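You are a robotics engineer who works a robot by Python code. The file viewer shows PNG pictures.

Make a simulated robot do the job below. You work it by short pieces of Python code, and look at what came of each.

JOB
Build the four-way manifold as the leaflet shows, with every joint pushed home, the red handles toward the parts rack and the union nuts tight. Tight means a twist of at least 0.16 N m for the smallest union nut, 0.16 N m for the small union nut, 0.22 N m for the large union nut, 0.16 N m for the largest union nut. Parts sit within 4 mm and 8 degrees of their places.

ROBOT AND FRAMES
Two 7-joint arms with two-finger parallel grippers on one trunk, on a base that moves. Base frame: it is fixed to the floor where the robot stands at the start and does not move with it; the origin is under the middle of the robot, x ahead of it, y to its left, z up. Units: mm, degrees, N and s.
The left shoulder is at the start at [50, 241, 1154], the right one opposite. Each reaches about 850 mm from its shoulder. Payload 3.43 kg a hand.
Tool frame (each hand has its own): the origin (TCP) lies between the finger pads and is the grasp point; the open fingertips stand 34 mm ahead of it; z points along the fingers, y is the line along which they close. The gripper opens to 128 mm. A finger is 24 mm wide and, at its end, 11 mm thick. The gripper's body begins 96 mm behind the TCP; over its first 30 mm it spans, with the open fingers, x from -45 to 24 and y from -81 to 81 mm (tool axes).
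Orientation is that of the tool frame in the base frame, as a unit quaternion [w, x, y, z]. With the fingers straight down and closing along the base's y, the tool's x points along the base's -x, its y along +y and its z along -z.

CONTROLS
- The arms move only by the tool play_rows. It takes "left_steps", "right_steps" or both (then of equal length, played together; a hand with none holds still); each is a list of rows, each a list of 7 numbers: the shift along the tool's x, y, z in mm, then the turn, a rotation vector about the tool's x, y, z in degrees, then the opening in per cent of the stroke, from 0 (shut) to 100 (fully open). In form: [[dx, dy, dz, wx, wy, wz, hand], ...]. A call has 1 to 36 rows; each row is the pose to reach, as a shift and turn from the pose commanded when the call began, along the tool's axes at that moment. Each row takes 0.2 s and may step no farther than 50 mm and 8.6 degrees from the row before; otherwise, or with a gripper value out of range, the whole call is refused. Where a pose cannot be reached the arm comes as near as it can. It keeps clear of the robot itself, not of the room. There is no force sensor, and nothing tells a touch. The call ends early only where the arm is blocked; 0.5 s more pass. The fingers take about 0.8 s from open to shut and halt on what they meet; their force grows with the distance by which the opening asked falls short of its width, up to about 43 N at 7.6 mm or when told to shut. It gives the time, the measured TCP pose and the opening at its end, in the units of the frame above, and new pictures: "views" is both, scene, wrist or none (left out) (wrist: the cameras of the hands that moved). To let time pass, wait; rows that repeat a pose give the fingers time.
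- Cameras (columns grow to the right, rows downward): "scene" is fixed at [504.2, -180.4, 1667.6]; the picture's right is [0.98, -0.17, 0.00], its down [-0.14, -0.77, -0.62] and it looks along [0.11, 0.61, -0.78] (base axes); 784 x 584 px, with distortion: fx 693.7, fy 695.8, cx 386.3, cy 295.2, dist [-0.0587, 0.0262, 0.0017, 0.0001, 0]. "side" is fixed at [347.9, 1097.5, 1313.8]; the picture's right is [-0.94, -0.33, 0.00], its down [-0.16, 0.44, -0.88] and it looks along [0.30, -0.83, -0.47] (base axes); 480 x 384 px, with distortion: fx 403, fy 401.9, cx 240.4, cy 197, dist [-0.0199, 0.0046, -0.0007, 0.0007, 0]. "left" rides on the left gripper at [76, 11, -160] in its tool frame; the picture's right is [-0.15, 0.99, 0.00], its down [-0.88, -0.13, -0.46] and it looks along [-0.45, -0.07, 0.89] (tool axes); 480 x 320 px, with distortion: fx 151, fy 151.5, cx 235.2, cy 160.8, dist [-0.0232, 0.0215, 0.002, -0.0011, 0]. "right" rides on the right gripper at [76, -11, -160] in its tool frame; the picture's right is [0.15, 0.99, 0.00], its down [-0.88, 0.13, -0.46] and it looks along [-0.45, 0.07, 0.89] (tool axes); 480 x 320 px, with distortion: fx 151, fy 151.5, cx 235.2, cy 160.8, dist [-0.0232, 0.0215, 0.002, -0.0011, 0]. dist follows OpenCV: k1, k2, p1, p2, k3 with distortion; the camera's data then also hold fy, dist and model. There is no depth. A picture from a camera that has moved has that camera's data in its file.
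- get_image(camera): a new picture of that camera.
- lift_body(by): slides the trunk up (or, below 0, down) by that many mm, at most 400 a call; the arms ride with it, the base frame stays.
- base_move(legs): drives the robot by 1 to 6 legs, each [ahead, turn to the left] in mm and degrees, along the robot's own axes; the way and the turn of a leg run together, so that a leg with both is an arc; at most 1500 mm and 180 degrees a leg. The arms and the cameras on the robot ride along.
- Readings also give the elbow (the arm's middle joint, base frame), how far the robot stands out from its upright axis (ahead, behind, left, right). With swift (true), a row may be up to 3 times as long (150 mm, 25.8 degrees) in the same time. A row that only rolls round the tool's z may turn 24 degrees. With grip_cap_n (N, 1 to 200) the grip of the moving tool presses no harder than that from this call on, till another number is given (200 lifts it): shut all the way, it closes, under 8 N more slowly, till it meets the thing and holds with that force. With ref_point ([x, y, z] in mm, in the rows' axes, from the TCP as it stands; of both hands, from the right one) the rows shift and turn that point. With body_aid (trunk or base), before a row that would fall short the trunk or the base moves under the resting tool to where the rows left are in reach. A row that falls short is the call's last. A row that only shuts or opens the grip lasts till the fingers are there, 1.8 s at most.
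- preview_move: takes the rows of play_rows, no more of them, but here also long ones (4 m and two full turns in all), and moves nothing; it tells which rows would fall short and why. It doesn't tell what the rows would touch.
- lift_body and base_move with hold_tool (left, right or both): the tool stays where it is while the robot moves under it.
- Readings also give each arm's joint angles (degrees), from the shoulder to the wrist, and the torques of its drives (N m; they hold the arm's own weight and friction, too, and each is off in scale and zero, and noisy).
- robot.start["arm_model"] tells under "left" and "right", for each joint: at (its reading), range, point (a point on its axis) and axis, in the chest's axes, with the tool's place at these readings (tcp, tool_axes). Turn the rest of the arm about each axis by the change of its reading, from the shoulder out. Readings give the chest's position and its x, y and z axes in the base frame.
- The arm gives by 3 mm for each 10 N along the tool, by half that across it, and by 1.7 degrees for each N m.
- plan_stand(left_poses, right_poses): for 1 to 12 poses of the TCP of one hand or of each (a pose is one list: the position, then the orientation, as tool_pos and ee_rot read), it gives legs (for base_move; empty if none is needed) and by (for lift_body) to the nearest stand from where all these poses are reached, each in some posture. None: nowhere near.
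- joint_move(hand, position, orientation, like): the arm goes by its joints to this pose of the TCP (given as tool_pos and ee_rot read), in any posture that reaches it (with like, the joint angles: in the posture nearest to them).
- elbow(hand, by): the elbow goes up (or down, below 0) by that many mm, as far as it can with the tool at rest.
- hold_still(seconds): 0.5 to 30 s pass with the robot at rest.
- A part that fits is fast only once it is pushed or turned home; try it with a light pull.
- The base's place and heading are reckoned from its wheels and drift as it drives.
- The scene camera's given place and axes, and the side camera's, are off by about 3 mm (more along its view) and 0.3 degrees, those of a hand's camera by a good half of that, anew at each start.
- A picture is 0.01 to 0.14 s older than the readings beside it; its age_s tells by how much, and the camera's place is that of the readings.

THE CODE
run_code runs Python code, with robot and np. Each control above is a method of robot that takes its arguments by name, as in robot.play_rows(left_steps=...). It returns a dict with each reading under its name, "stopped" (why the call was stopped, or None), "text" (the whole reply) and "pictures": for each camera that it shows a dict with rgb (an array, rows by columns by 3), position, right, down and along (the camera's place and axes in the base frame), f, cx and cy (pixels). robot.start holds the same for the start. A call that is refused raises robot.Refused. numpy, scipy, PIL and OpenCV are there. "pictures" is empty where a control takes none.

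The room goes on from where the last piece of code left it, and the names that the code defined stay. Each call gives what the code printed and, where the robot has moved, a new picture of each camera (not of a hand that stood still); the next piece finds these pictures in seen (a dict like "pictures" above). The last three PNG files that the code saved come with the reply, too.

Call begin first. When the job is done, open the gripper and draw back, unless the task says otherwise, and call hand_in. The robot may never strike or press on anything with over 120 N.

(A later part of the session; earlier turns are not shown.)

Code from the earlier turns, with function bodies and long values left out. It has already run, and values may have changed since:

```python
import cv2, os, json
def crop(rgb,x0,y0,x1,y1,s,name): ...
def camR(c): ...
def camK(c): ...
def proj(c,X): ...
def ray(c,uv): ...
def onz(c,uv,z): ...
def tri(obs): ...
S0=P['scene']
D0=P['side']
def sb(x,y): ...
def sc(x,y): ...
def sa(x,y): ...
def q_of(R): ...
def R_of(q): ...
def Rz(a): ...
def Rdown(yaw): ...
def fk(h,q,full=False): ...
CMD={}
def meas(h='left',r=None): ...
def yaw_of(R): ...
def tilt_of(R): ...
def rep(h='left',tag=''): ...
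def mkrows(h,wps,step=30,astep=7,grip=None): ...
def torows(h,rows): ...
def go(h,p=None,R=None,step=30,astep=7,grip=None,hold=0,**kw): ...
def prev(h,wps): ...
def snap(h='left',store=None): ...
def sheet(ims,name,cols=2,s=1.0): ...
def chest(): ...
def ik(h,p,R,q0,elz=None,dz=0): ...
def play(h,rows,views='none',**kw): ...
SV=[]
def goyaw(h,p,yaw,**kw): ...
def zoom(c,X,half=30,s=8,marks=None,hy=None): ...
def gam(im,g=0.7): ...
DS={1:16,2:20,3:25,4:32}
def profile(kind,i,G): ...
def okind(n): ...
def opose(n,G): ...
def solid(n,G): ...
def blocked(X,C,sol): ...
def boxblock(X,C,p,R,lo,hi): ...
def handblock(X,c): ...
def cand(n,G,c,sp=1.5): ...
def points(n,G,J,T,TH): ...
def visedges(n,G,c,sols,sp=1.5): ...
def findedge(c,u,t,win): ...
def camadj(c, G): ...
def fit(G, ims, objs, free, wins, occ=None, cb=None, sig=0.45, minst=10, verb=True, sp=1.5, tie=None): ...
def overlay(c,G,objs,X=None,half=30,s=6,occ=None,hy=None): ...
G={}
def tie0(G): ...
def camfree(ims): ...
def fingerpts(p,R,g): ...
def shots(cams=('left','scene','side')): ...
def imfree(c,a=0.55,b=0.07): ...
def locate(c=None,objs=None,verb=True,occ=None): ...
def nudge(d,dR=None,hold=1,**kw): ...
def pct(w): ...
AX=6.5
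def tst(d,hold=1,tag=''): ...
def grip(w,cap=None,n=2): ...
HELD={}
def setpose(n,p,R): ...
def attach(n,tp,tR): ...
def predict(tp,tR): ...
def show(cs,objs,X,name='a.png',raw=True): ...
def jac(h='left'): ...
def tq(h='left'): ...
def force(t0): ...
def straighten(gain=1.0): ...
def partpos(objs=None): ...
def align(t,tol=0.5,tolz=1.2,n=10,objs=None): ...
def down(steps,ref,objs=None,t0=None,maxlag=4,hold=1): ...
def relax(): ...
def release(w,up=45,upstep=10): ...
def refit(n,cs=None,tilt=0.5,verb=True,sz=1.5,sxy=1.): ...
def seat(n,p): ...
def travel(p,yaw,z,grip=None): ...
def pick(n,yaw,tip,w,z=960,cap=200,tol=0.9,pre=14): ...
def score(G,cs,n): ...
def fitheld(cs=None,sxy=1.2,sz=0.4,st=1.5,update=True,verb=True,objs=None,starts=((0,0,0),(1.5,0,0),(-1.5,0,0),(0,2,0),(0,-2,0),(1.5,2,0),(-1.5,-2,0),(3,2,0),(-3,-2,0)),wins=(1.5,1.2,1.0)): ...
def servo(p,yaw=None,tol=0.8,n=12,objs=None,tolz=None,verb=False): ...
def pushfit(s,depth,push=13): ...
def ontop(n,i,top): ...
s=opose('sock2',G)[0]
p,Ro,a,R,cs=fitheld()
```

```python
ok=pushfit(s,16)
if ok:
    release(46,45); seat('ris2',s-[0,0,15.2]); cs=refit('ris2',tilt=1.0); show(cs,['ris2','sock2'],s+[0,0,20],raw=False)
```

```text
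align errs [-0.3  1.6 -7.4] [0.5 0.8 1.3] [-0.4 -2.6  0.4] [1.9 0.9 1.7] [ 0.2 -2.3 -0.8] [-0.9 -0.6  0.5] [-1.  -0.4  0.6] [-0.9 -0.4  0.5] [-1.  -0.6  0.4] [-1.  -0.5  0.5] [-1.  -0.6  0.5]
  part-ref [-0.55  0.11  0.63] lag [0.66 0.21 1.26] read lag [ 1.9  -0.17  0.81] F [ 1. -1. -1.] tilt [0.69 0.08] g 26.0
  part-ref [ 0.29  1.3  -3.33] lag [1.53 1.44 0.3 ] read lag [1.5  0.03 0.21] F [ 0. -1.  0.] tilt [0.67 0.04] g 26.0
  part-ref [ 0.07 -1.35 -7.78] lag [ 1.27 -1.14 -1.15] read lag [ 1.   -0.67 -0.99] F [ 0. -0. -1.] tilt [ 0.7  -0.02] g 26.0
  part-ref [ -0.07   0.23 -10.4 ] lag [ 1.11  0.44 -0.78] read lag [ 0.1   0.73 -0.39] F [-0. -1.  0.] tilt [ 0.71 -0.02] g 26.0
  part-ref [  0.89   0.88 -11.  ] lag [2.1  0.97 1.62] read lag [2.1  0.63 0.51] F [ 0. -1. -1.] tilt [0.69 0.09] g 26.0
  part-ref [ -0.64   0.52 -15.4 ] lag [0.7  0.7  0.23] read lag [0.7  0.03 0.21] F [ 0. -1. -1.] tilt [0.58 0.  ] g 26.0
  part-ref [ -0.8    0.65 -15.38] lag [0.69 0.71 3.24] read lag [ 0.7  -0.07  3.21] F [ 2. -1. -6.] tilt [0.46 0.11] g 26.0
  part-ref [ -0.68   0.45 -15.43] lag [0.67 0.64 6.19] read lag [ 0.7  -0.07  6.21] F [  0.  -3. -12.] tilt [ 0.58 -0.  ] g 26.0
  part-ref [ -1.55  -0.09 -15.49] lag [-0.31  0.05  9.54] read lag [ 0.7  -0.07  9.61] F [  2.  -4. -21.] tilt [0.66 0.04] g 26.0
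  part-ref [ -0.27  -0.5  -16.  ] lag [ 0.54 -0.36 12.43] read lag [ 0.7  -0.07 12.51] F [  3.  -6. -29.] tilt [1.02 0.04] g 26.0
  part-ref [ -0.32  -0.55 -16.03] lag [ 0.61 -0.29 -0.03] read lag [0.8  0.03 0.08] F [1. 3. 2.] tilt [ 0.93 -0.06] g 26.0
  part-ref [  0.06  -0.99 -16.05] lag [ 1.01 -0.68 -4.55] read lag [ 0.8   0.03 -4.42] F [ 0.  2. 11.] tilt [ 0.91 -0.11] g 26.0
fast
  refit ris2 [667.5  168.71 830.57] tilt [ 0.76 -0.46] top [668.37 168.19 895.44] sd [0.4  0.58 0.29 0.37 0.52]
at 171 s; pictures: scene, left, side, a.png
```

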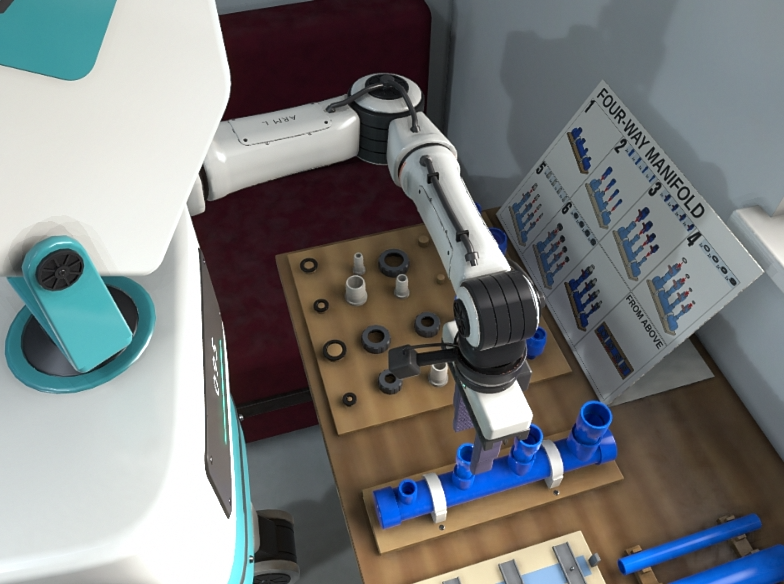

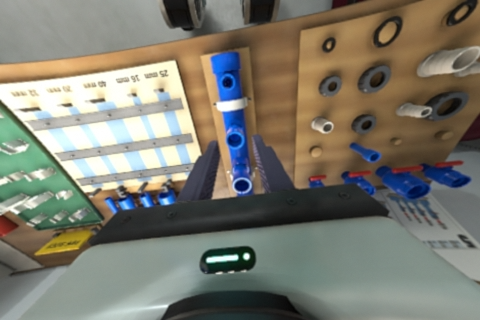

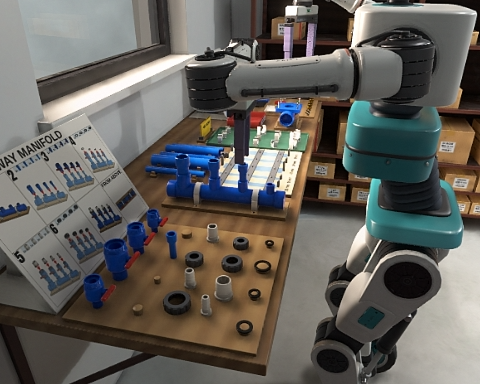

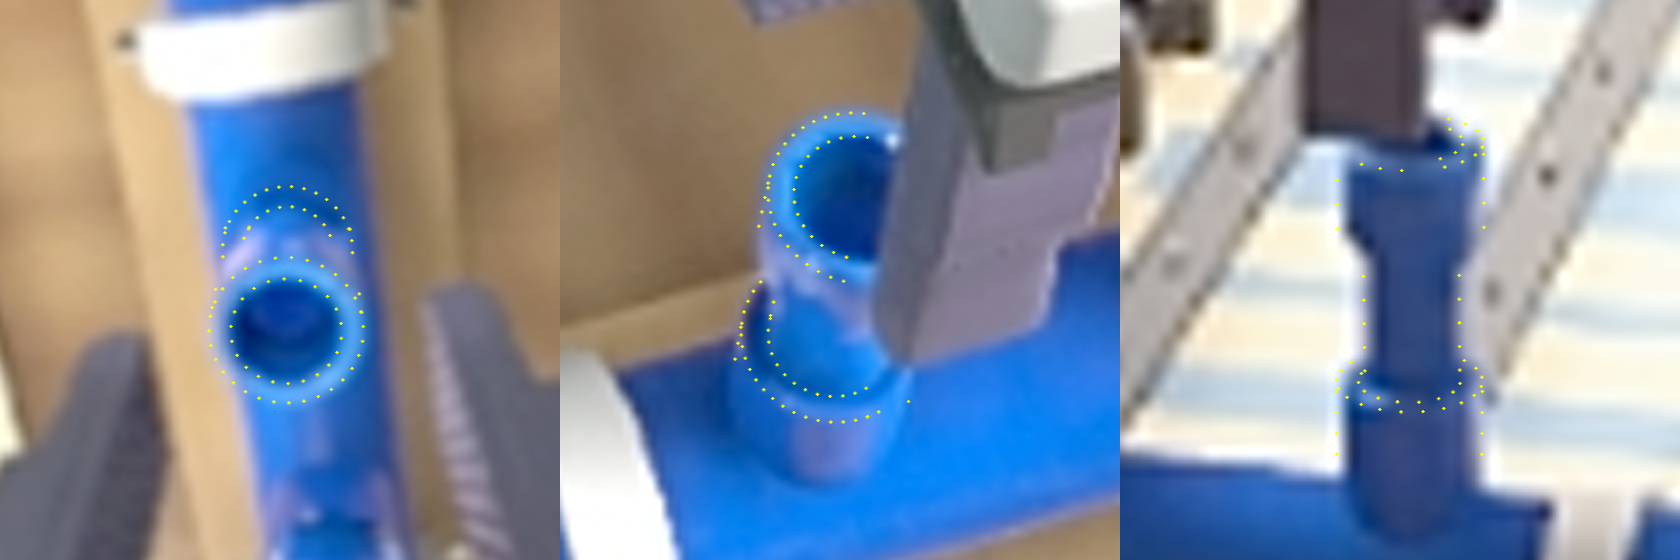

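```python
ontop('ris2',2,895.6)
c=pick('ris1',AX,30,44,z=965)
nudge([0,0,20],step=10,hold=0)
s=opose('sock1',G)[0]; travel(s,AX,975)
go('left',s+[0,0,8]-CMD['left'][1]@HELD['p'],step=15,hold=1)
p,Ro,a,R,cs=fitheld(); print('err',s-p); show(cs,['ris1','sock1'],s+[0,0,20],raw=False)
```

```text
over [1.85 1.96]
  servo errs [-2.1 -0.8 -0.4] [0.8 0.3 2.3] [-2.5  0.4 -0.9] [ 0.2 -0.4 -0.8] yaw 6.40 tilt [-0.02  0.11]
 l p [736.3 447.6 836.4] yaw 6.4 tilt [-0.01  0.11] cmd-p [-1.75 -0.18 -0.9 ] g 22.0 q [72.6, 56.3, -89.1, 96.0, 78.8, -77.5, 46.6] tq [12.5, 1.9, 4.76, 0.45, -0.05, -0.02, -0.1] chz 1196.9 
  inhand [-0.26  0.   67.73]
  tool [596.06 160.16 920.1 ] tilt [0.06 0.11] yaw 6.4 | part [594.53 160.24 852.36] tilt [1.22 0.05] shift [-1.85 -0.08 -0.  ] inhand [ 1.59  0.13 67.73] scores [0.71 0.71 0.7  0.7  0.7  0.39 0.7  0.41 0.51]
err [-0.39 -0.43 -8.81]
at 186 s; pictures: scene, left, side, a.png
```

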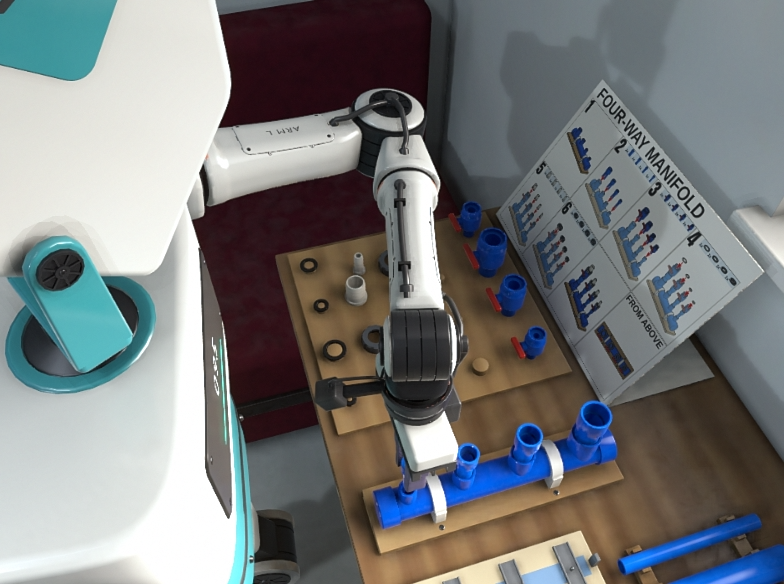

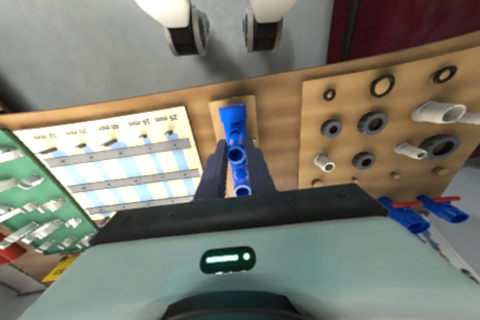

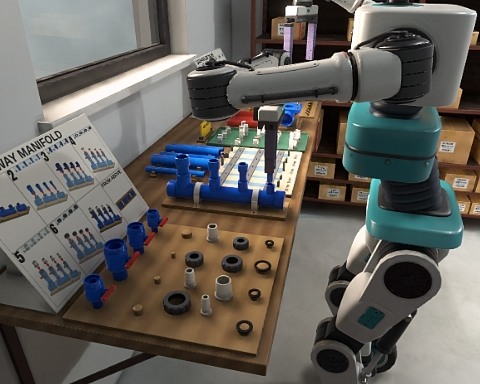

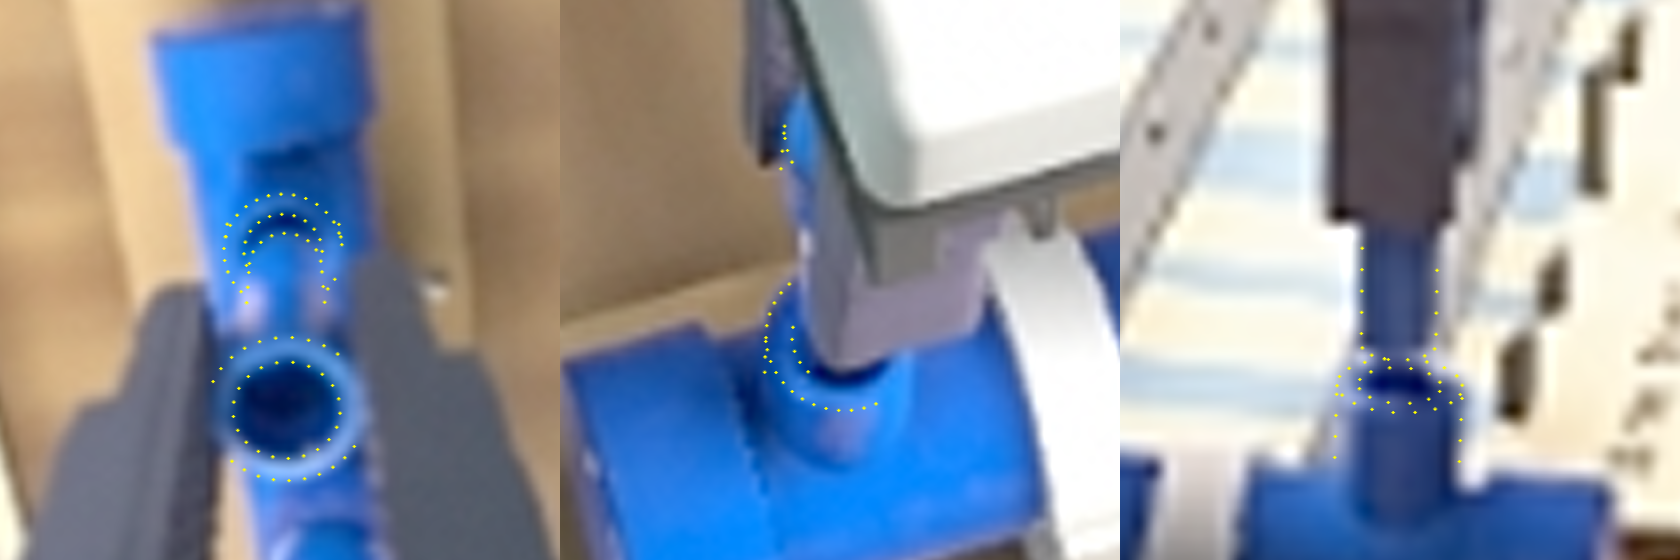

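```python
HELD['p'][0]=0.7; HELD['ax']=HELD['ax']*[0.4,0.4,1]; HELD['ax']/=np.linalg.norm(HELD['ax'])
ok=pushfit(s,14)
if ok:
    release(42,45); seat('ris1',s-[0,0,13.2]); cs=refit('ris1',tilt=1.0); show(cs,['ris1','sock1'],s+[0,0,20],raw=False)
```

```text
align errs [-0.3 -0.3 -7.3] [-0.3 -1.   1.5] [-1.5 -0.6  1. ] [-1.  -0.3  0.5] [ 0.7 -0.1 -0.2] [ 0.7 -0.4 -0.1] [-1.   0.2  0.6] [ 0.4  2.  -0.4] [-0.7 -0.7 -1. ] [-0.5 -1.2 -0.7] [-1.1  1.4 -0.7]
  part-ref [-1.04 -0.68 -0.71] lag [0.49 0.25 0.1 ] read lag [ 1.21 -0.72  0.02] F [-0.  1.  1.] tilt [ 0.37 -0.07] g 22.0
  part-ref [-0.65  0.32 -3.82] lag [ 1.    1.22 -0.01] read lag [ 0.91  0.28 -0.48] F [ 1.  0. -0.] tilt [ 0.27 -0.04] g 22.0
  part-ref [-0.63 -0.18 -6.1 ] lag [1.06 0.44 0.7 ] read lag [0.61 0.28 1.42] F [ 3. -1. -2.] tilt [0.23 0.2 ] g 22.0
  part-ref [ 1.78  1.08 -8.48] lag [3.58 1.66 1.32] read lag [2.11 1.18 1.22] F [ 4. -1. -3.] tilt [0.14 0.22] g 22.0
  part-ref [ -2.4    1.48 -12.3 ] lag [-0.51  1.94  0.5 ] read lag [ 0.91  0.78 -0.08] F [ 3. -1. -1.] tilt [0.07 0.33] g 22.0
  part-ref [ -1.08  -0.06 -14.25] lag [0.94 0.8  1.55] read lag [1.01 0.78 1.42] F [ 4. -2. -6.] tilt [-0.05 -0.01] g 22.0
  part-ref [ -1.08  -0.19 -14.05] lag [0.79 0.65 4.76] read lag [1.01 0.78 4.42] F [  4.  -1. -10.] tilt [0.08 0.  ] g 22.0
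  part-ref [ -1.46  -0.02 -14.12] lag [0.31 0.97 8.81] read lag [1.11 0.88 8.44] F [  6.  -3. -22.] tilt [ 0.17 -0.12] g 22.0
  part-ref [ -0.34   0.31 -15.16] lag [ 0.66  1.19 11.89] read lag [ 0.21  1.08 11.67] F [  5.  -5. -27.] tilt [ 0.82 -0.03] g 22.0
  part-ref [ -0.49   0.29 -15.08] lag [0.63 1.19 0.08] read lag [ 0.21  1.08 -0.22] F [ 4. -1.  0.] tilt [ 0.71 -0.05] g 22.0
  part-ref [ -0.68   0.99 -15.74] lag [ 0.63  1.99 -5.07] read lag [ 0.21  1.08 -4.72] F [ 2.  2. 10.] tilt [ 0.55 -0.13] g 22.0
fast
  refit ris1 [593.   159.63 830.49] tilt [1.03 0.06] top [594.13 159.69 893.45] sd [0.4  0.55 0.4  0.4  0.51]
at 202 s; pictures: scene, left, side, a.png
```

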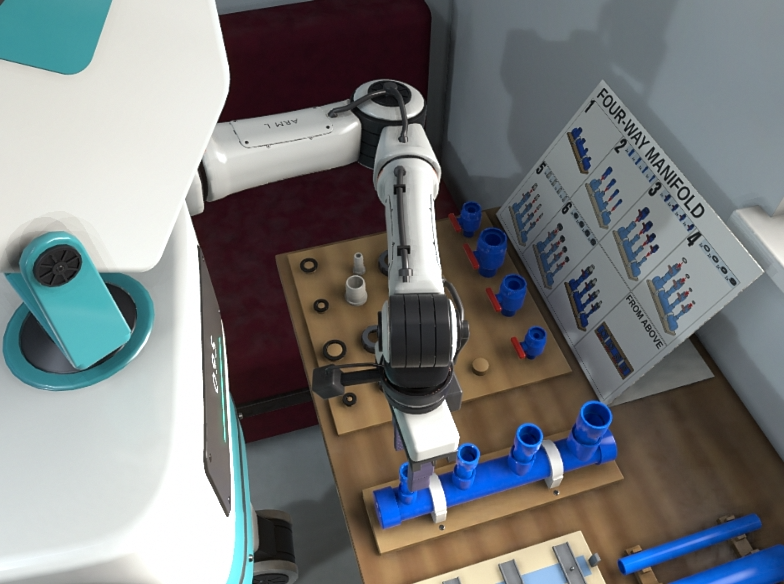

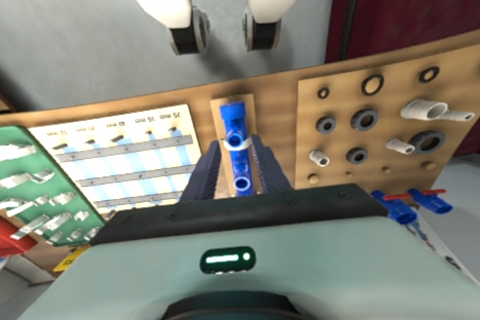

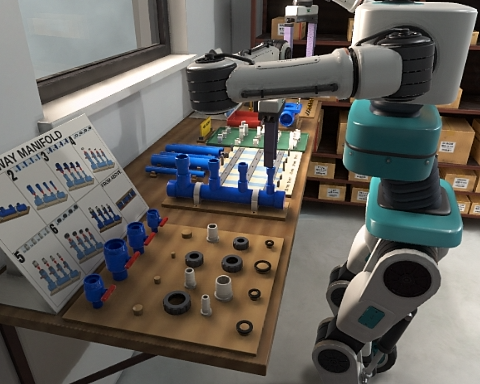

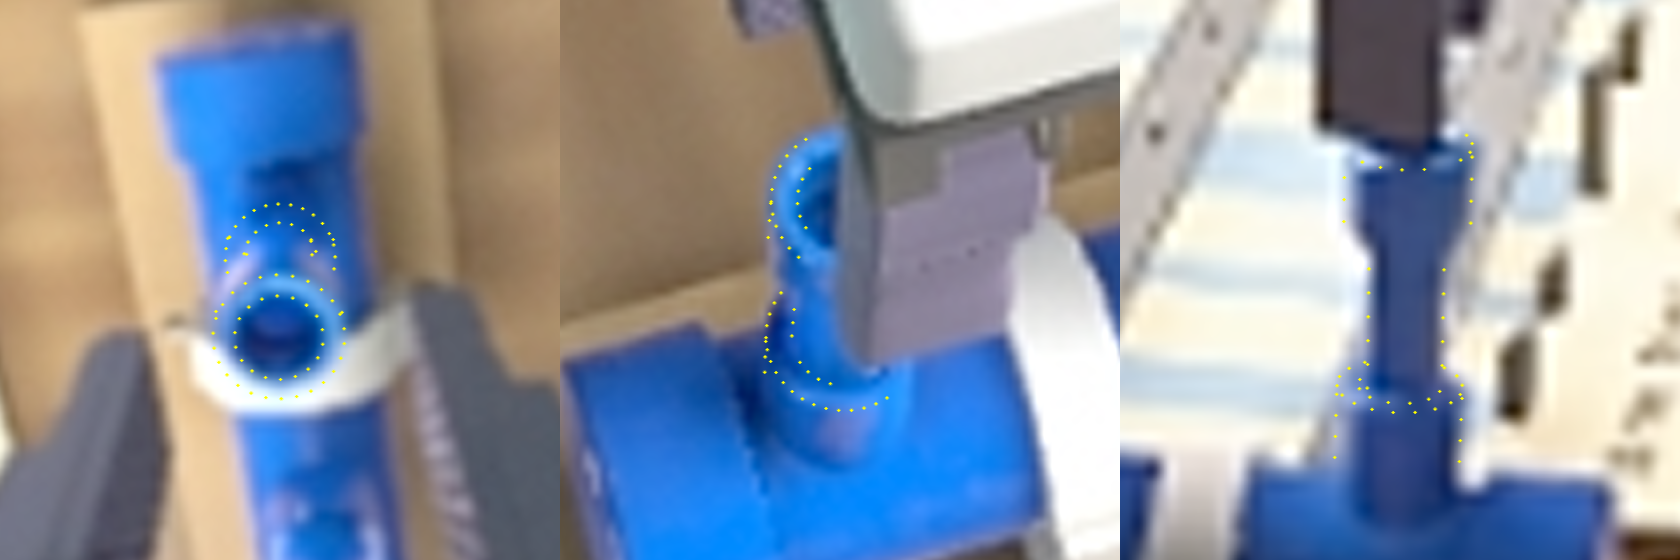

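```python
ontop('ris1',1,893.5)
def redmask(c):
    f=c['rgb'].astype(float); r_,g_,b_=f[...,0],f[...,1],f[...,2]
    return (r_>70)&(g_<0.5*r_)&(b_<0.62*r_)
def handle(n,cs,dirguess,verb=True,zc=None):
    p=opose(n,G)[0]; i=int(n[-1]); zc=zc or p[2]+(G[n+':s']+G[n+':H']-12)/2; u=np.array([np.cos(np.radians(dirguess)),np.sin(np.radians(dirguess)),0]); hc=p*[1,1,0]+[0,0,zc]+u*(G[n+':rb']+13)
    obs=[];pix=[]
    for c in cs:
        ca=camadj(c,G); v=np.cross([0,0,1],u); ends=np.array([hc+v*32,hc,hc-v*32])
        Y=(ends-ca['position'])@camR(ca).T
        if (Y[:,2]<50).any() or (np.hypot(Y[:,0],Y[:,1])>1.3*Y[:,2]).any(): continue
        uv=proj(ca,ends)
        if (uv<3).any() or (uv[:,0]>c['rgb'].shape[1]-4).any() or (uv[:,1]>c['rgb'].shape[0]-4).any() or handblock(np.linspace(ends[0],ends[2],12),ca).any(): continue
        nl,lab,stt,cen=cv2.connectedComponentsWithStats(redmask(c).astype(np.uint8))
        k=[j for j in range(1,nl) if 12<stt[j,4]<1500 and np.linalg.norm(cen[j]-uv[1])<10]
        if not k: continue
        j=max(k,key=lambda j:stt[j,4]); yy,xx=np.where(lab==j); obs.append((ca,cen[j])); pix.append((ca,np.c_[xx,yy].astype(float)))
    X,e=tri(obs) if len(obs)>1 else (hc,None); ang=[]
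    for ca,q in pix:
        w=onz(ca,q,X[2])[:,:2]; ev,V=np.linalg.eigh(np.cov(w.T)); a=np.degrees(np.arctan2(V[1,1],V[0,1]))-90; a=(a-dirguess+90)%180-90+dirguess; ang.append((ca['id'],round(a,1),round(np.sqrt(12*ev[1]))))
    d=X-p; print(n,'handle centre',d,'dir %.1f'%(np.degrees(np.arctan2(d[1],d[0]))%360),'median bar normal %.1f'%np.median([a[1] for a in ang]),[(a,float(b),c) for a,b,c in ang])
for i in DS: handle(f'val{i}',[S0,D0]+SV,186.5)
```

```text
val1 handle centre [-27.3   -2.75  32.55] dir 185.7 median bar normal 187.2 [('S0', 185.8, 38), ('D0', 193.2, 38), ('sv3', 186.9, 38), ('sv7', 187.6, 39), ('sv8', 185.6, 37), ('sv10', 186.6, 39), ('sv13', 184.6, 34), ('sv14', 187.4, 38), ('sv15', 187.5, 37), ('sv16', 187.5, 38)]
val2 handle centre [-29.16  -2.69  36.69] dir 185.3 median bar normal 186.8 [('S0', 185.6, 46), ('D0', 191.2, 40), ('sv0', 185.6, 41), ('sv10', 187.0, 41), ('sv11', 186.8, 41), ('sv12', 187.3, 41), ('sv15', 185.9, 42), ('sv16', 186.8, 39)]
val3 handle centre [-31.6   -3.03  41.16] dir 185.5 median bar normal 186.8 [('S0', 185.4, 48), ('D0', 190.0, 49), ('sv2', 185.2, 49), ('sv7', 187.9, 52), ('sv8', 186.8, 48), ('sv10', 186.9, 47), ('sv11', 185.7, 47), ('sv13', 183.8, 41), ('sv14', 187.3, 45), ('sv15', 185.9, 45), ('sv16', 187.1, 48)]
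val4 handle centre [-34.97  -2.77  46.54] dir 184.5 median bar normal 186.4 [('S0', 185.6, 55), ('D0', 190.1, 54), ('sv0', 185.1, 54), ('sv8', 188.2, 55), ('sv10', 186.4, 54), ('sv11', 185.5, 52), ('sv12', 182.6, 48), ('sv15', 186.4, 52), ('sv16', 186.4, 55)]
at 202 s; pictures: none, as the robot has not moved
```

```python
for i in DS: G[f'val{i}:r']=DS[i]/2-0.2; G[f'ris{i}:r']=DS[i]/2-0.3
def topof(n): p,R=opose(n,G); return p+R[:,2]*G[n+':H']
def bring(s,yaw,zb,gap=8,side=110):
    # zb: height of the held part's lower end on the way
    z=zb+HELD['p'][2]; u=Rz(AX)@[0,1,0]
    travel(s+u*side,yaw,z); go('left',[s[0],s[1],z],step=25)
    go('left',s+[0,0,gap]-CMD['left'][1]@HELD['p'],step=15,hold=1)
def getvalve(i):
    n=f'val{i}'; c=pick(n,AX,G[n+':H']-G[n+':s']-7,2*G[n+':rb']+20,z=1030 if i<4 else 975)
    print('  grasp yaw',yaw_of(camadj(c,G)['tR'])); nudge([0,0,20],step=10,hold=0)
    s=topof(f'ris{i}'); bring(s,AX-90,925); rep()
    p,Ro,a,R,cs=fitheld(update=False); print('err fit',s-p,'err pred',s-(a+R@HELD['p'])); show(cs,[n,f'ris{i}'],s+[0,0,25]); return s,cs
s,cs=getvalve(4)
```

```text
over [1.21 2.39]
  servo errs [-2.1  0.5  0.9] [-1.1 -1.3 -0.4] [ 0.1  0.1 -0.3] yaw 6.37 tilt [-0.05 -0.07]
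 l p [810.3 547.2 833.4] yaw 6.4 tilt [ 0.01 -0.11] cmd-p [-1.23 -0.53  0.14] g 46.8 q [72.5, 50.9, -85.0, 66.0, 83.3, -77.6, 21.1] tq [14.81, 2.58, 4.05, 0.05, -0.06, -0.01, -0.06] chz 1197.0 
  inhand [-0.31  0.   64.94]
  grasp yaw 6.387224965890189
 l p [838.9 188.7 974.6] yaw -83.5 tilt [0.16 0.01] cmd-p [-1.85 -0.66 -0.11] g 46.8 q [87.3, 9.5, -83.6, 60.9, 84.7, -93.8, -33.2] tq [18.26, 0.34, 4.22, 0.43, -0.19, 0.15, -0.06] chz 1204.4 
  tool [839.15 188.53 974.12] tilt [ 0.27 -0.03] yaw -83.5 | part [839.06 189.59 909.22] tilt [-0.06 -0.25] shift [-0.43  1.41  0.04] inhand [ 1.13 -0.27 64.89] scores [0.48 0.37 0.49 0.42 0.46 0.34 0.43 0.3  0.35]
err fit [-1.98 -1.87 -7.67] err pred [-2.41 -0.46 -7.63]
at 219 s; pictures: scene, left, side, a.png
```

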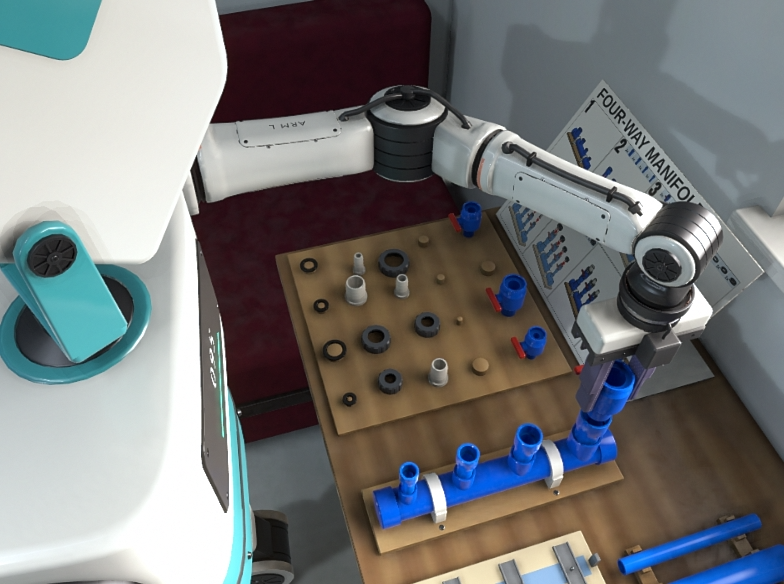

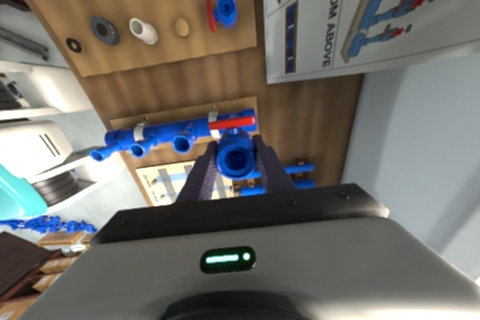

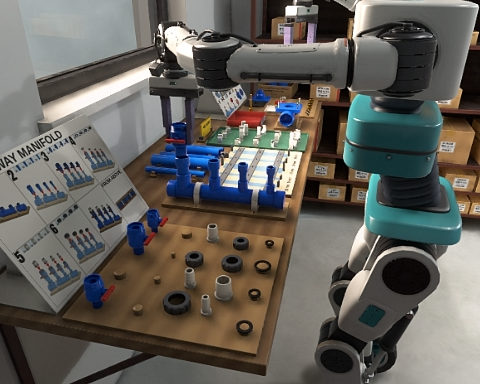

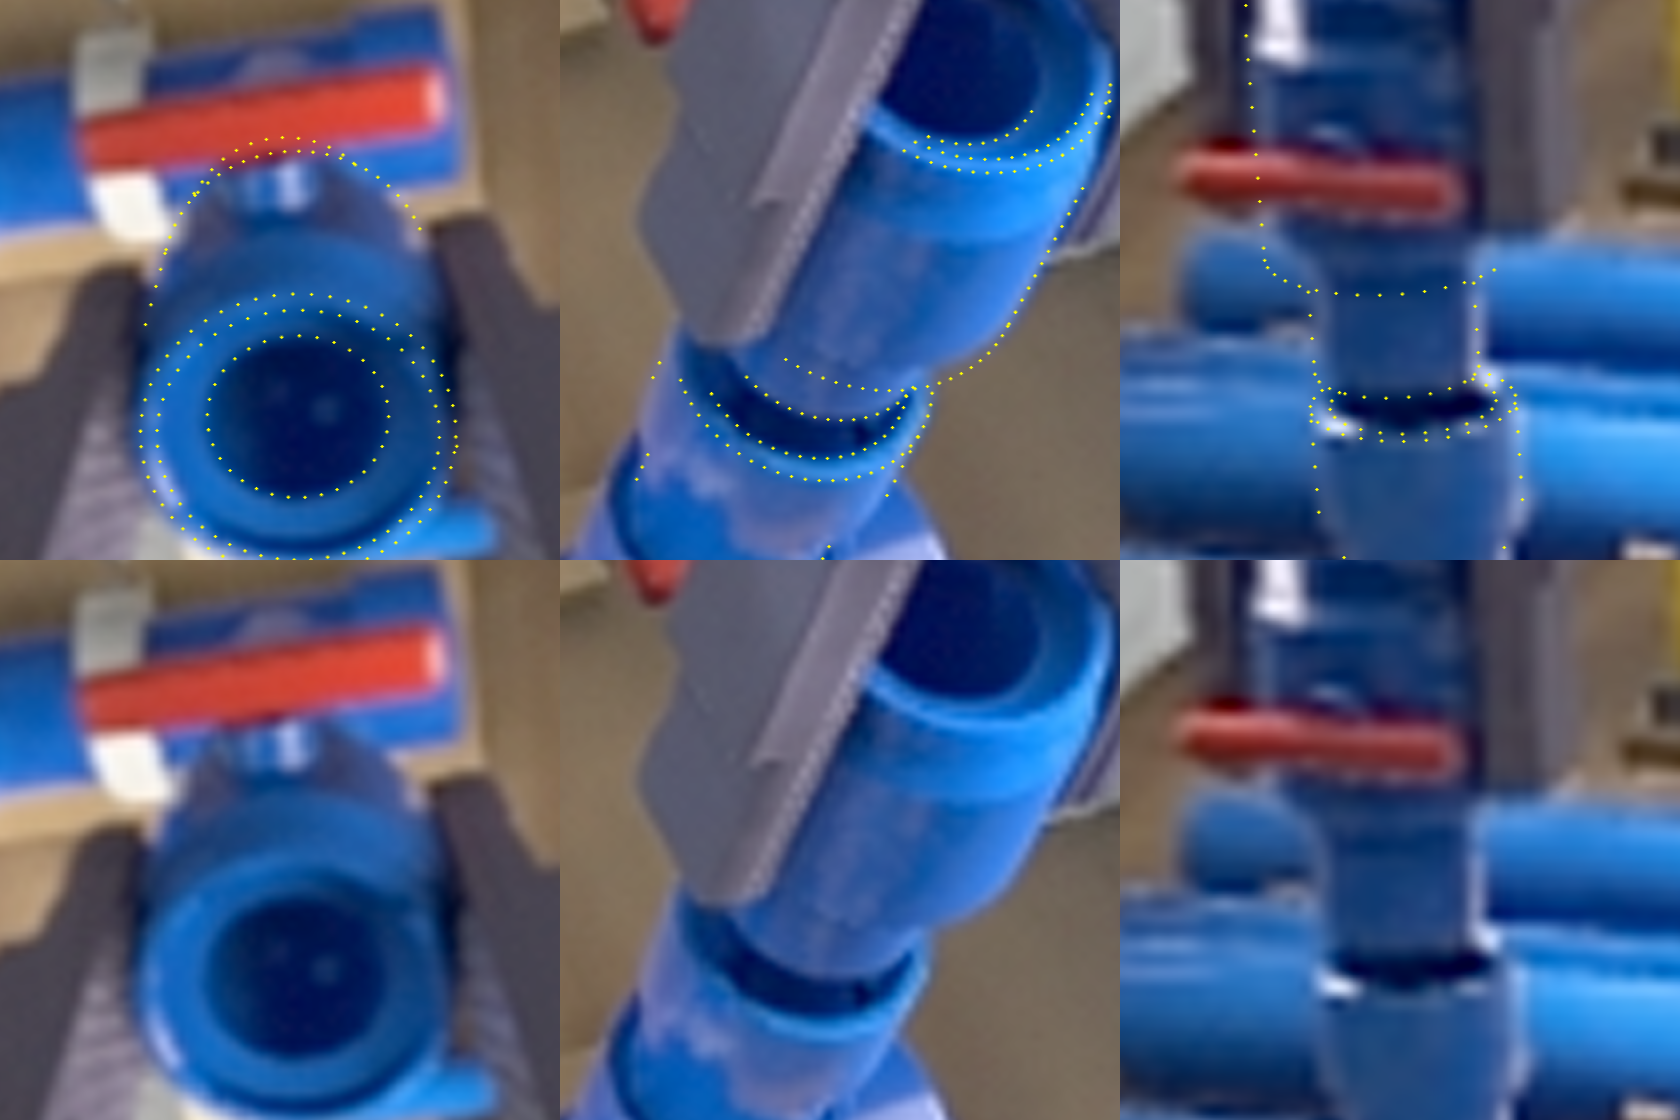

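```python
HELD['p'][0]=0.4
ok=pushfit(s,22); rep()
```

```text
align errs [-2.6 -1.1 -5.4] [-0.1 -0.   0.5]
  part-ref [-0.73 -2.21  0.03] lag [ 1.15 -1.82  0.58] read lag [ 2.1  -1.47 -0.14] F [-0.  0. -0.] tilt [ 0.13 -0.02] g 46.8
  part-ref [ 0.8  -1.13 -5.07] lag [ 2.56 -0.77 -1.52] read lag [ 2.4  -1.37 -0.84] F [0. 0. 0.] tilt [0.24 0.  ] g 46.8
  part-ref [-0.68  0.72 -5.85] lag [1.32 1.09 0.7 ] read lag [1.6  0.23 0.86] F [ 2. -1. -2.] tilt [ 0.03 -0.01] g 46.8
  part-ref [-0.25 -1.22 -7.42] lag [ 1.65 -0.88  2.13] read lag [2.6  0.13 2.16] F [ 2. -1. -5.] tilt [0.11 0.02] g 46.8
  part-ref [-0.15 -1.52 -8.67] lag [ 1.75 -1.19  3.88] read lag [ 2.3  -0.27  3.46] F [ 1. -0. -6.] tilt [0.12 0.02] g 46.8
NOT DOWN
 l p [837.4 186.7 957.4] yaw -83.4 tilt [0.08 0.09] cmd-p [-2.3   0.27 -3.46] g 46.8 q [85.5, 9.2, -84.1, 60.9, 83.5, -92.4, -32.9] tq [15.27, -0.19, 3.17, -0.03, -0.22, 0.42, -0.1] chz 1204.4
at 223 s; pictures: scene, left, side
```

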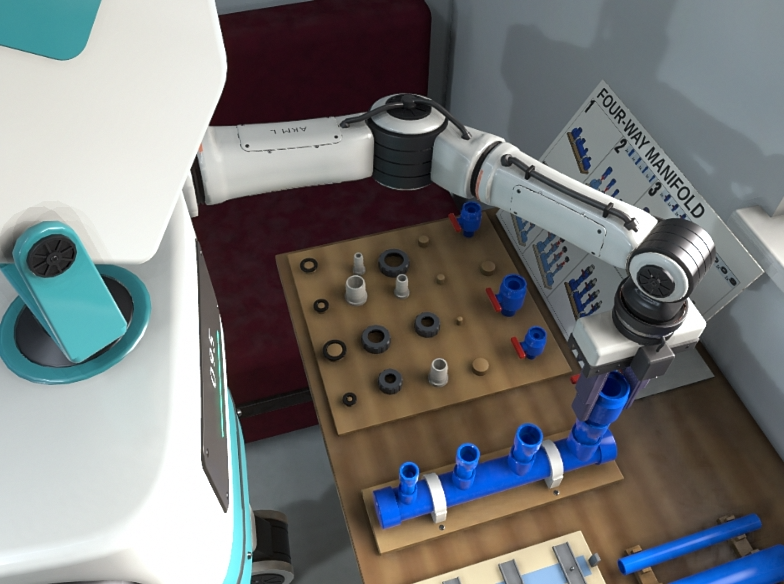

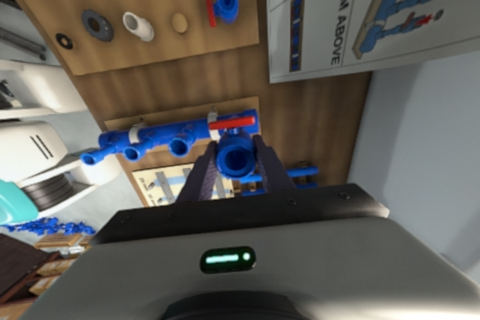

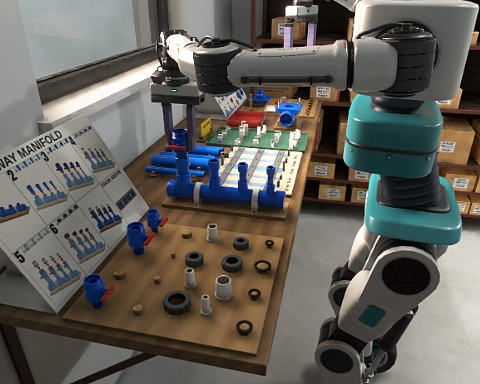

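```python
T0=np.array([18.2,0.3,4.2,0.45,-0.15,0.12,-0.06])
nudge([1.7,0,0])
p,lag=down([3]*8,s,t0=T0,maxlag=11)
p,Ro,a,R,cs=fitheld(update=False,sz=1.5); print(p-s); show(cs,['val4','ris4'],s+[0,0,25])
```

```text
part-ref [  0.9    0.78 -12.82] lag [1.62 1.05 2.73] read lag [ 1.7  -0.07  2.66] F [ 6. -2. -6.] tilt [-0.35  0.08] g 46.8
  part-ref [ -0.5    1.64 -14.54] lag [0.22 1.89 4.01] read lag [0.4  0.83 4.16] F [ 6. -2. -8.] tilt [-0.34  0.1 ] g 46.8
  part-ref [  0.05   0.26 -15.07] lag [0.76 0.4  6.47] read lag [ 1.2  -0.77  6.16] F [  6.  -3. -12.] tilt [-0.34  0.2 ] g 46.8
  part-ref [ -0.69   1.19 -14.68] lag [-0.33  1.14  9.87] read lag [-0.2   0.13  8.86] F [  6.  -2. -17.] tilt [-0.03  0.36] g 46.8
  part-ref [  0.12   0.83 -19.16] lag [0.77 0.7  8.39] read lag [0.6  0.53 8.26] F [  6.  -2. -16.] tilt [-0.28  0.43] g 46.8
  part-ref [ -0.99   0.17 -21.16] lag [-0.65  0.31  9.38] read lag [-0.1  -0.17  9.26] F [  5.  -3. -19.] tilt [-0.02  0.2 ] g 46.8
  part-ref [ -1.07   0.02 -21.21] lag [-0.57  0.18 12.34] read lag [ 0.   -0.27 12.16] F [  6.  -5. -23.] tilt [-0.15  0.18] g 46.8
  tool [836.25 187.16 945.25] tilt [-0.16  0.17] yaw -83.5 | part [838.1  189.18 880.61] tilt [-0.65 -1.53] shift [2.07 1.43 0.3 ] inhand [ 1.58  2.22 64.64] scores [0.46 0.47 0.37 0.47 0.4  0.43 0.34 0.36 0.32]
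[  1.01   1.45 -20.94]
at 227 s; pictures: scene, left, side, a.png
```

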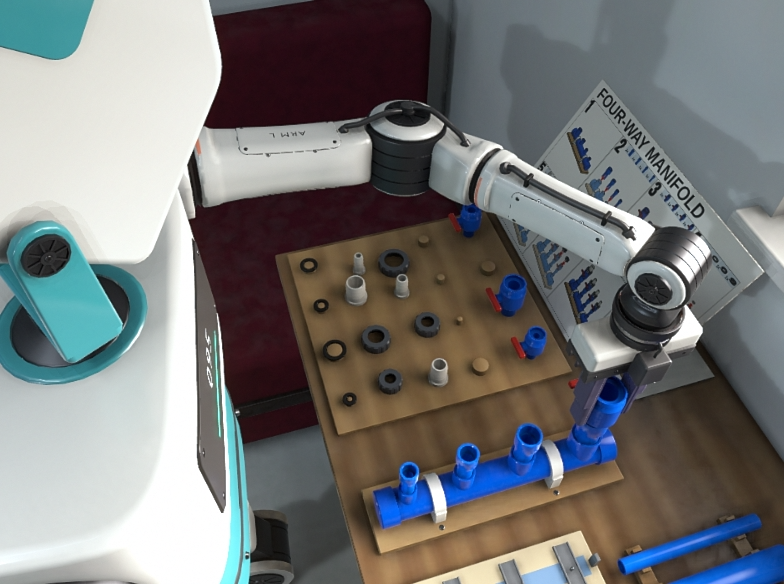

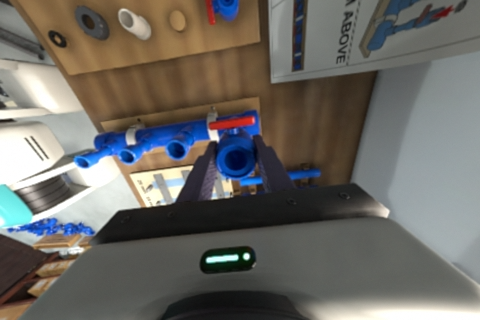

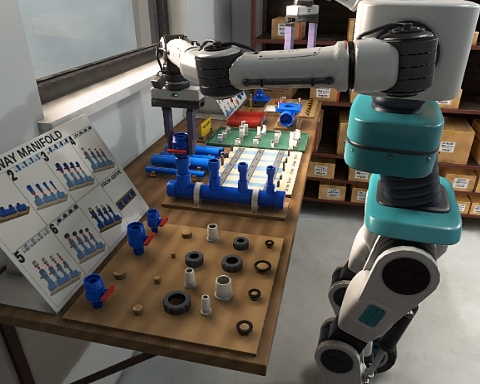

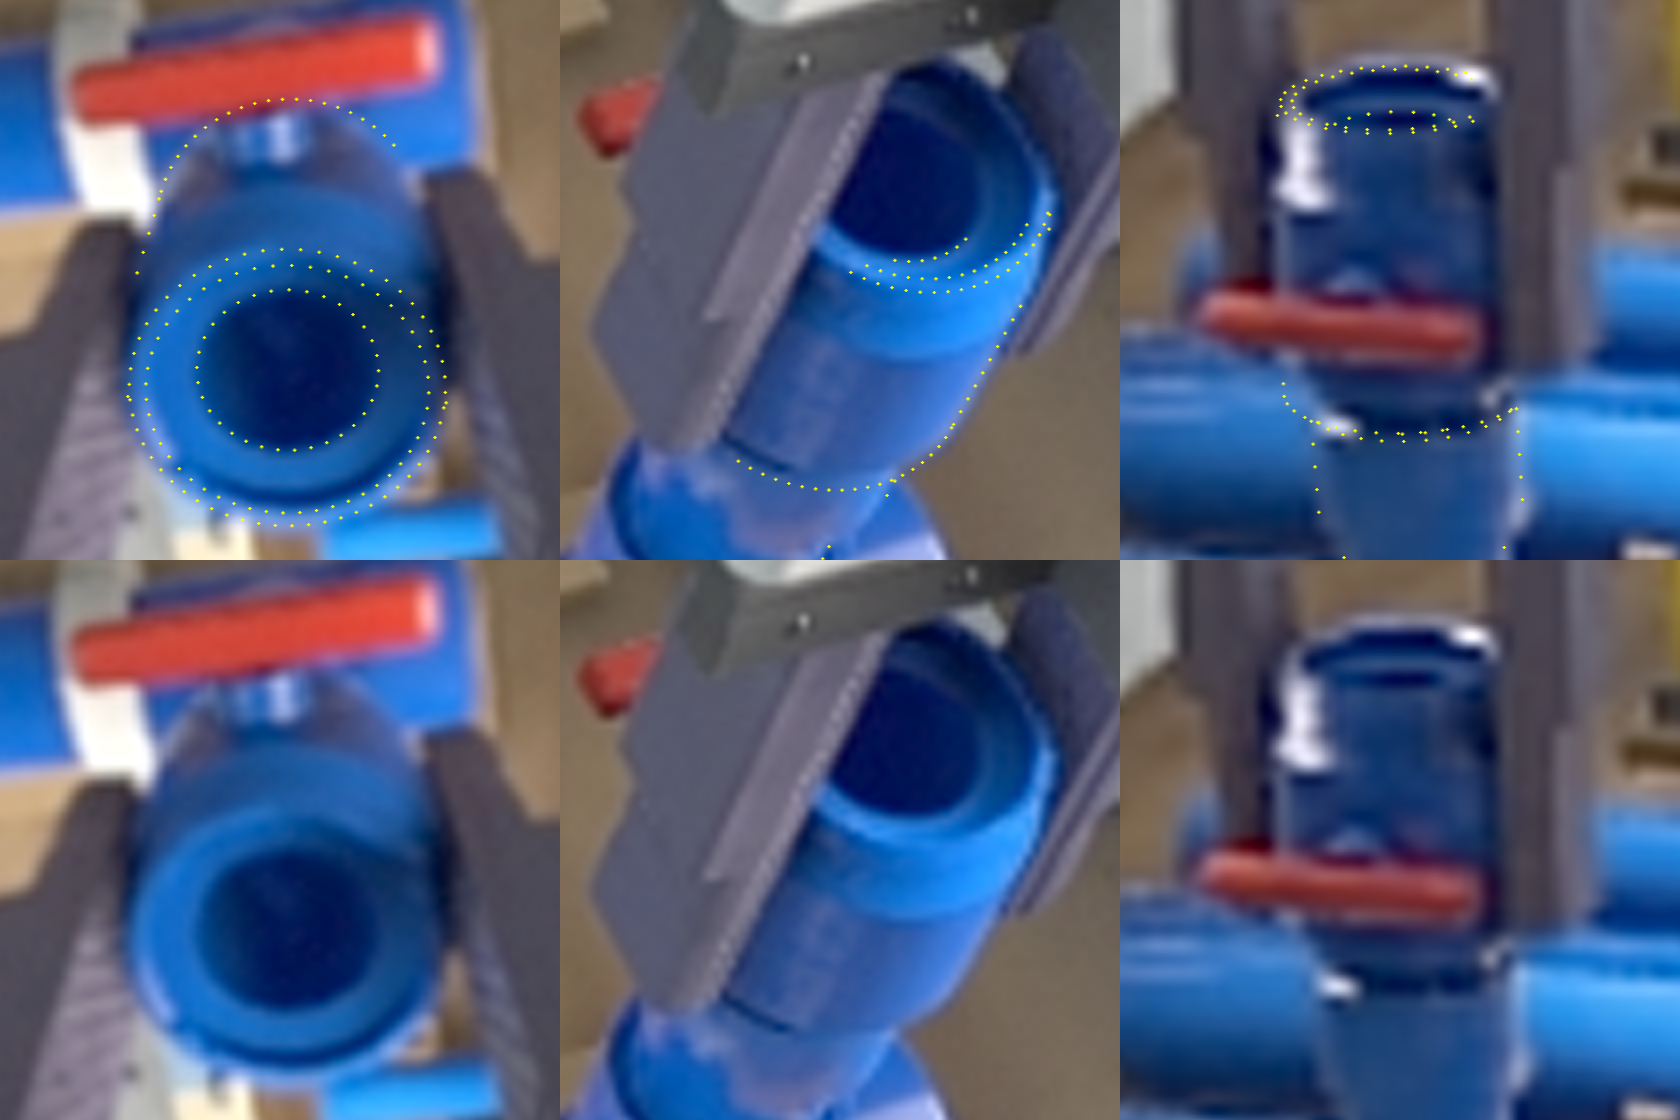

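```python
nudge([-1.2,0,0])
p,lag=down([3,3],s,t0=T0,maxlag=30,hold=2)
p,lag=down([-9,-lag[2]+9,-5],s,t0=T0,maxlag=30,hold=2)
relax(); release(66,62); seat('val4',s-[0,0,21.3]); cs=refit('val4',tilt=0.7); show(cs,['val4','ris4'],s+[0,0,25])
```

```text
part-ref [ -0.39  -0.57 -21.72] lag [ 1.01 -0.3  14.83] read lag [ 0.9  -0.27 15.16] F [  3.  -5. -28.] tilt [0.11 0.08] g 46.8
  part-ref [ -0.51  -0.43 -21.76] lag [ 0.9  -0.15 17.79] read lag [ 0.8  -0.17 18.16] F [  5.  -6. -34.] tilt [0.1  0.07] g 46.8
  part-ref [ -0.38  -0.44 -21.63] lag [ 1.22 -0.15  8.92] read lag [ 1.   -0.17  9.16] F [  5.  -4. -18.] tilt [-0.06  0.06] g 46.8
  part-ref [ -1.06   0.15 -21.29] lag [0.46 0.47 0.47] read lag [ 1.1  -0.07  0.38] F [ 3. -2. -1.] tilt [0.   0.03] g 46.8
  part-ref [ -0.38   0.38 -21.59] lag [ 1.37  0.61 -4.83] read lag [ 1.3  -0.07 -4.52] F [ 3. -1.  9.] tilt [-0.2   0.12] g 46.8
  refit val4 [839.1  189.38 880.78] tilt [-0.89 -1.3 ] top [837.82 187.51 963.38] sd [0.21 0.22 0.11 0.17 0.17]
at 236 s; pictures: scene, left, side, a.png
```

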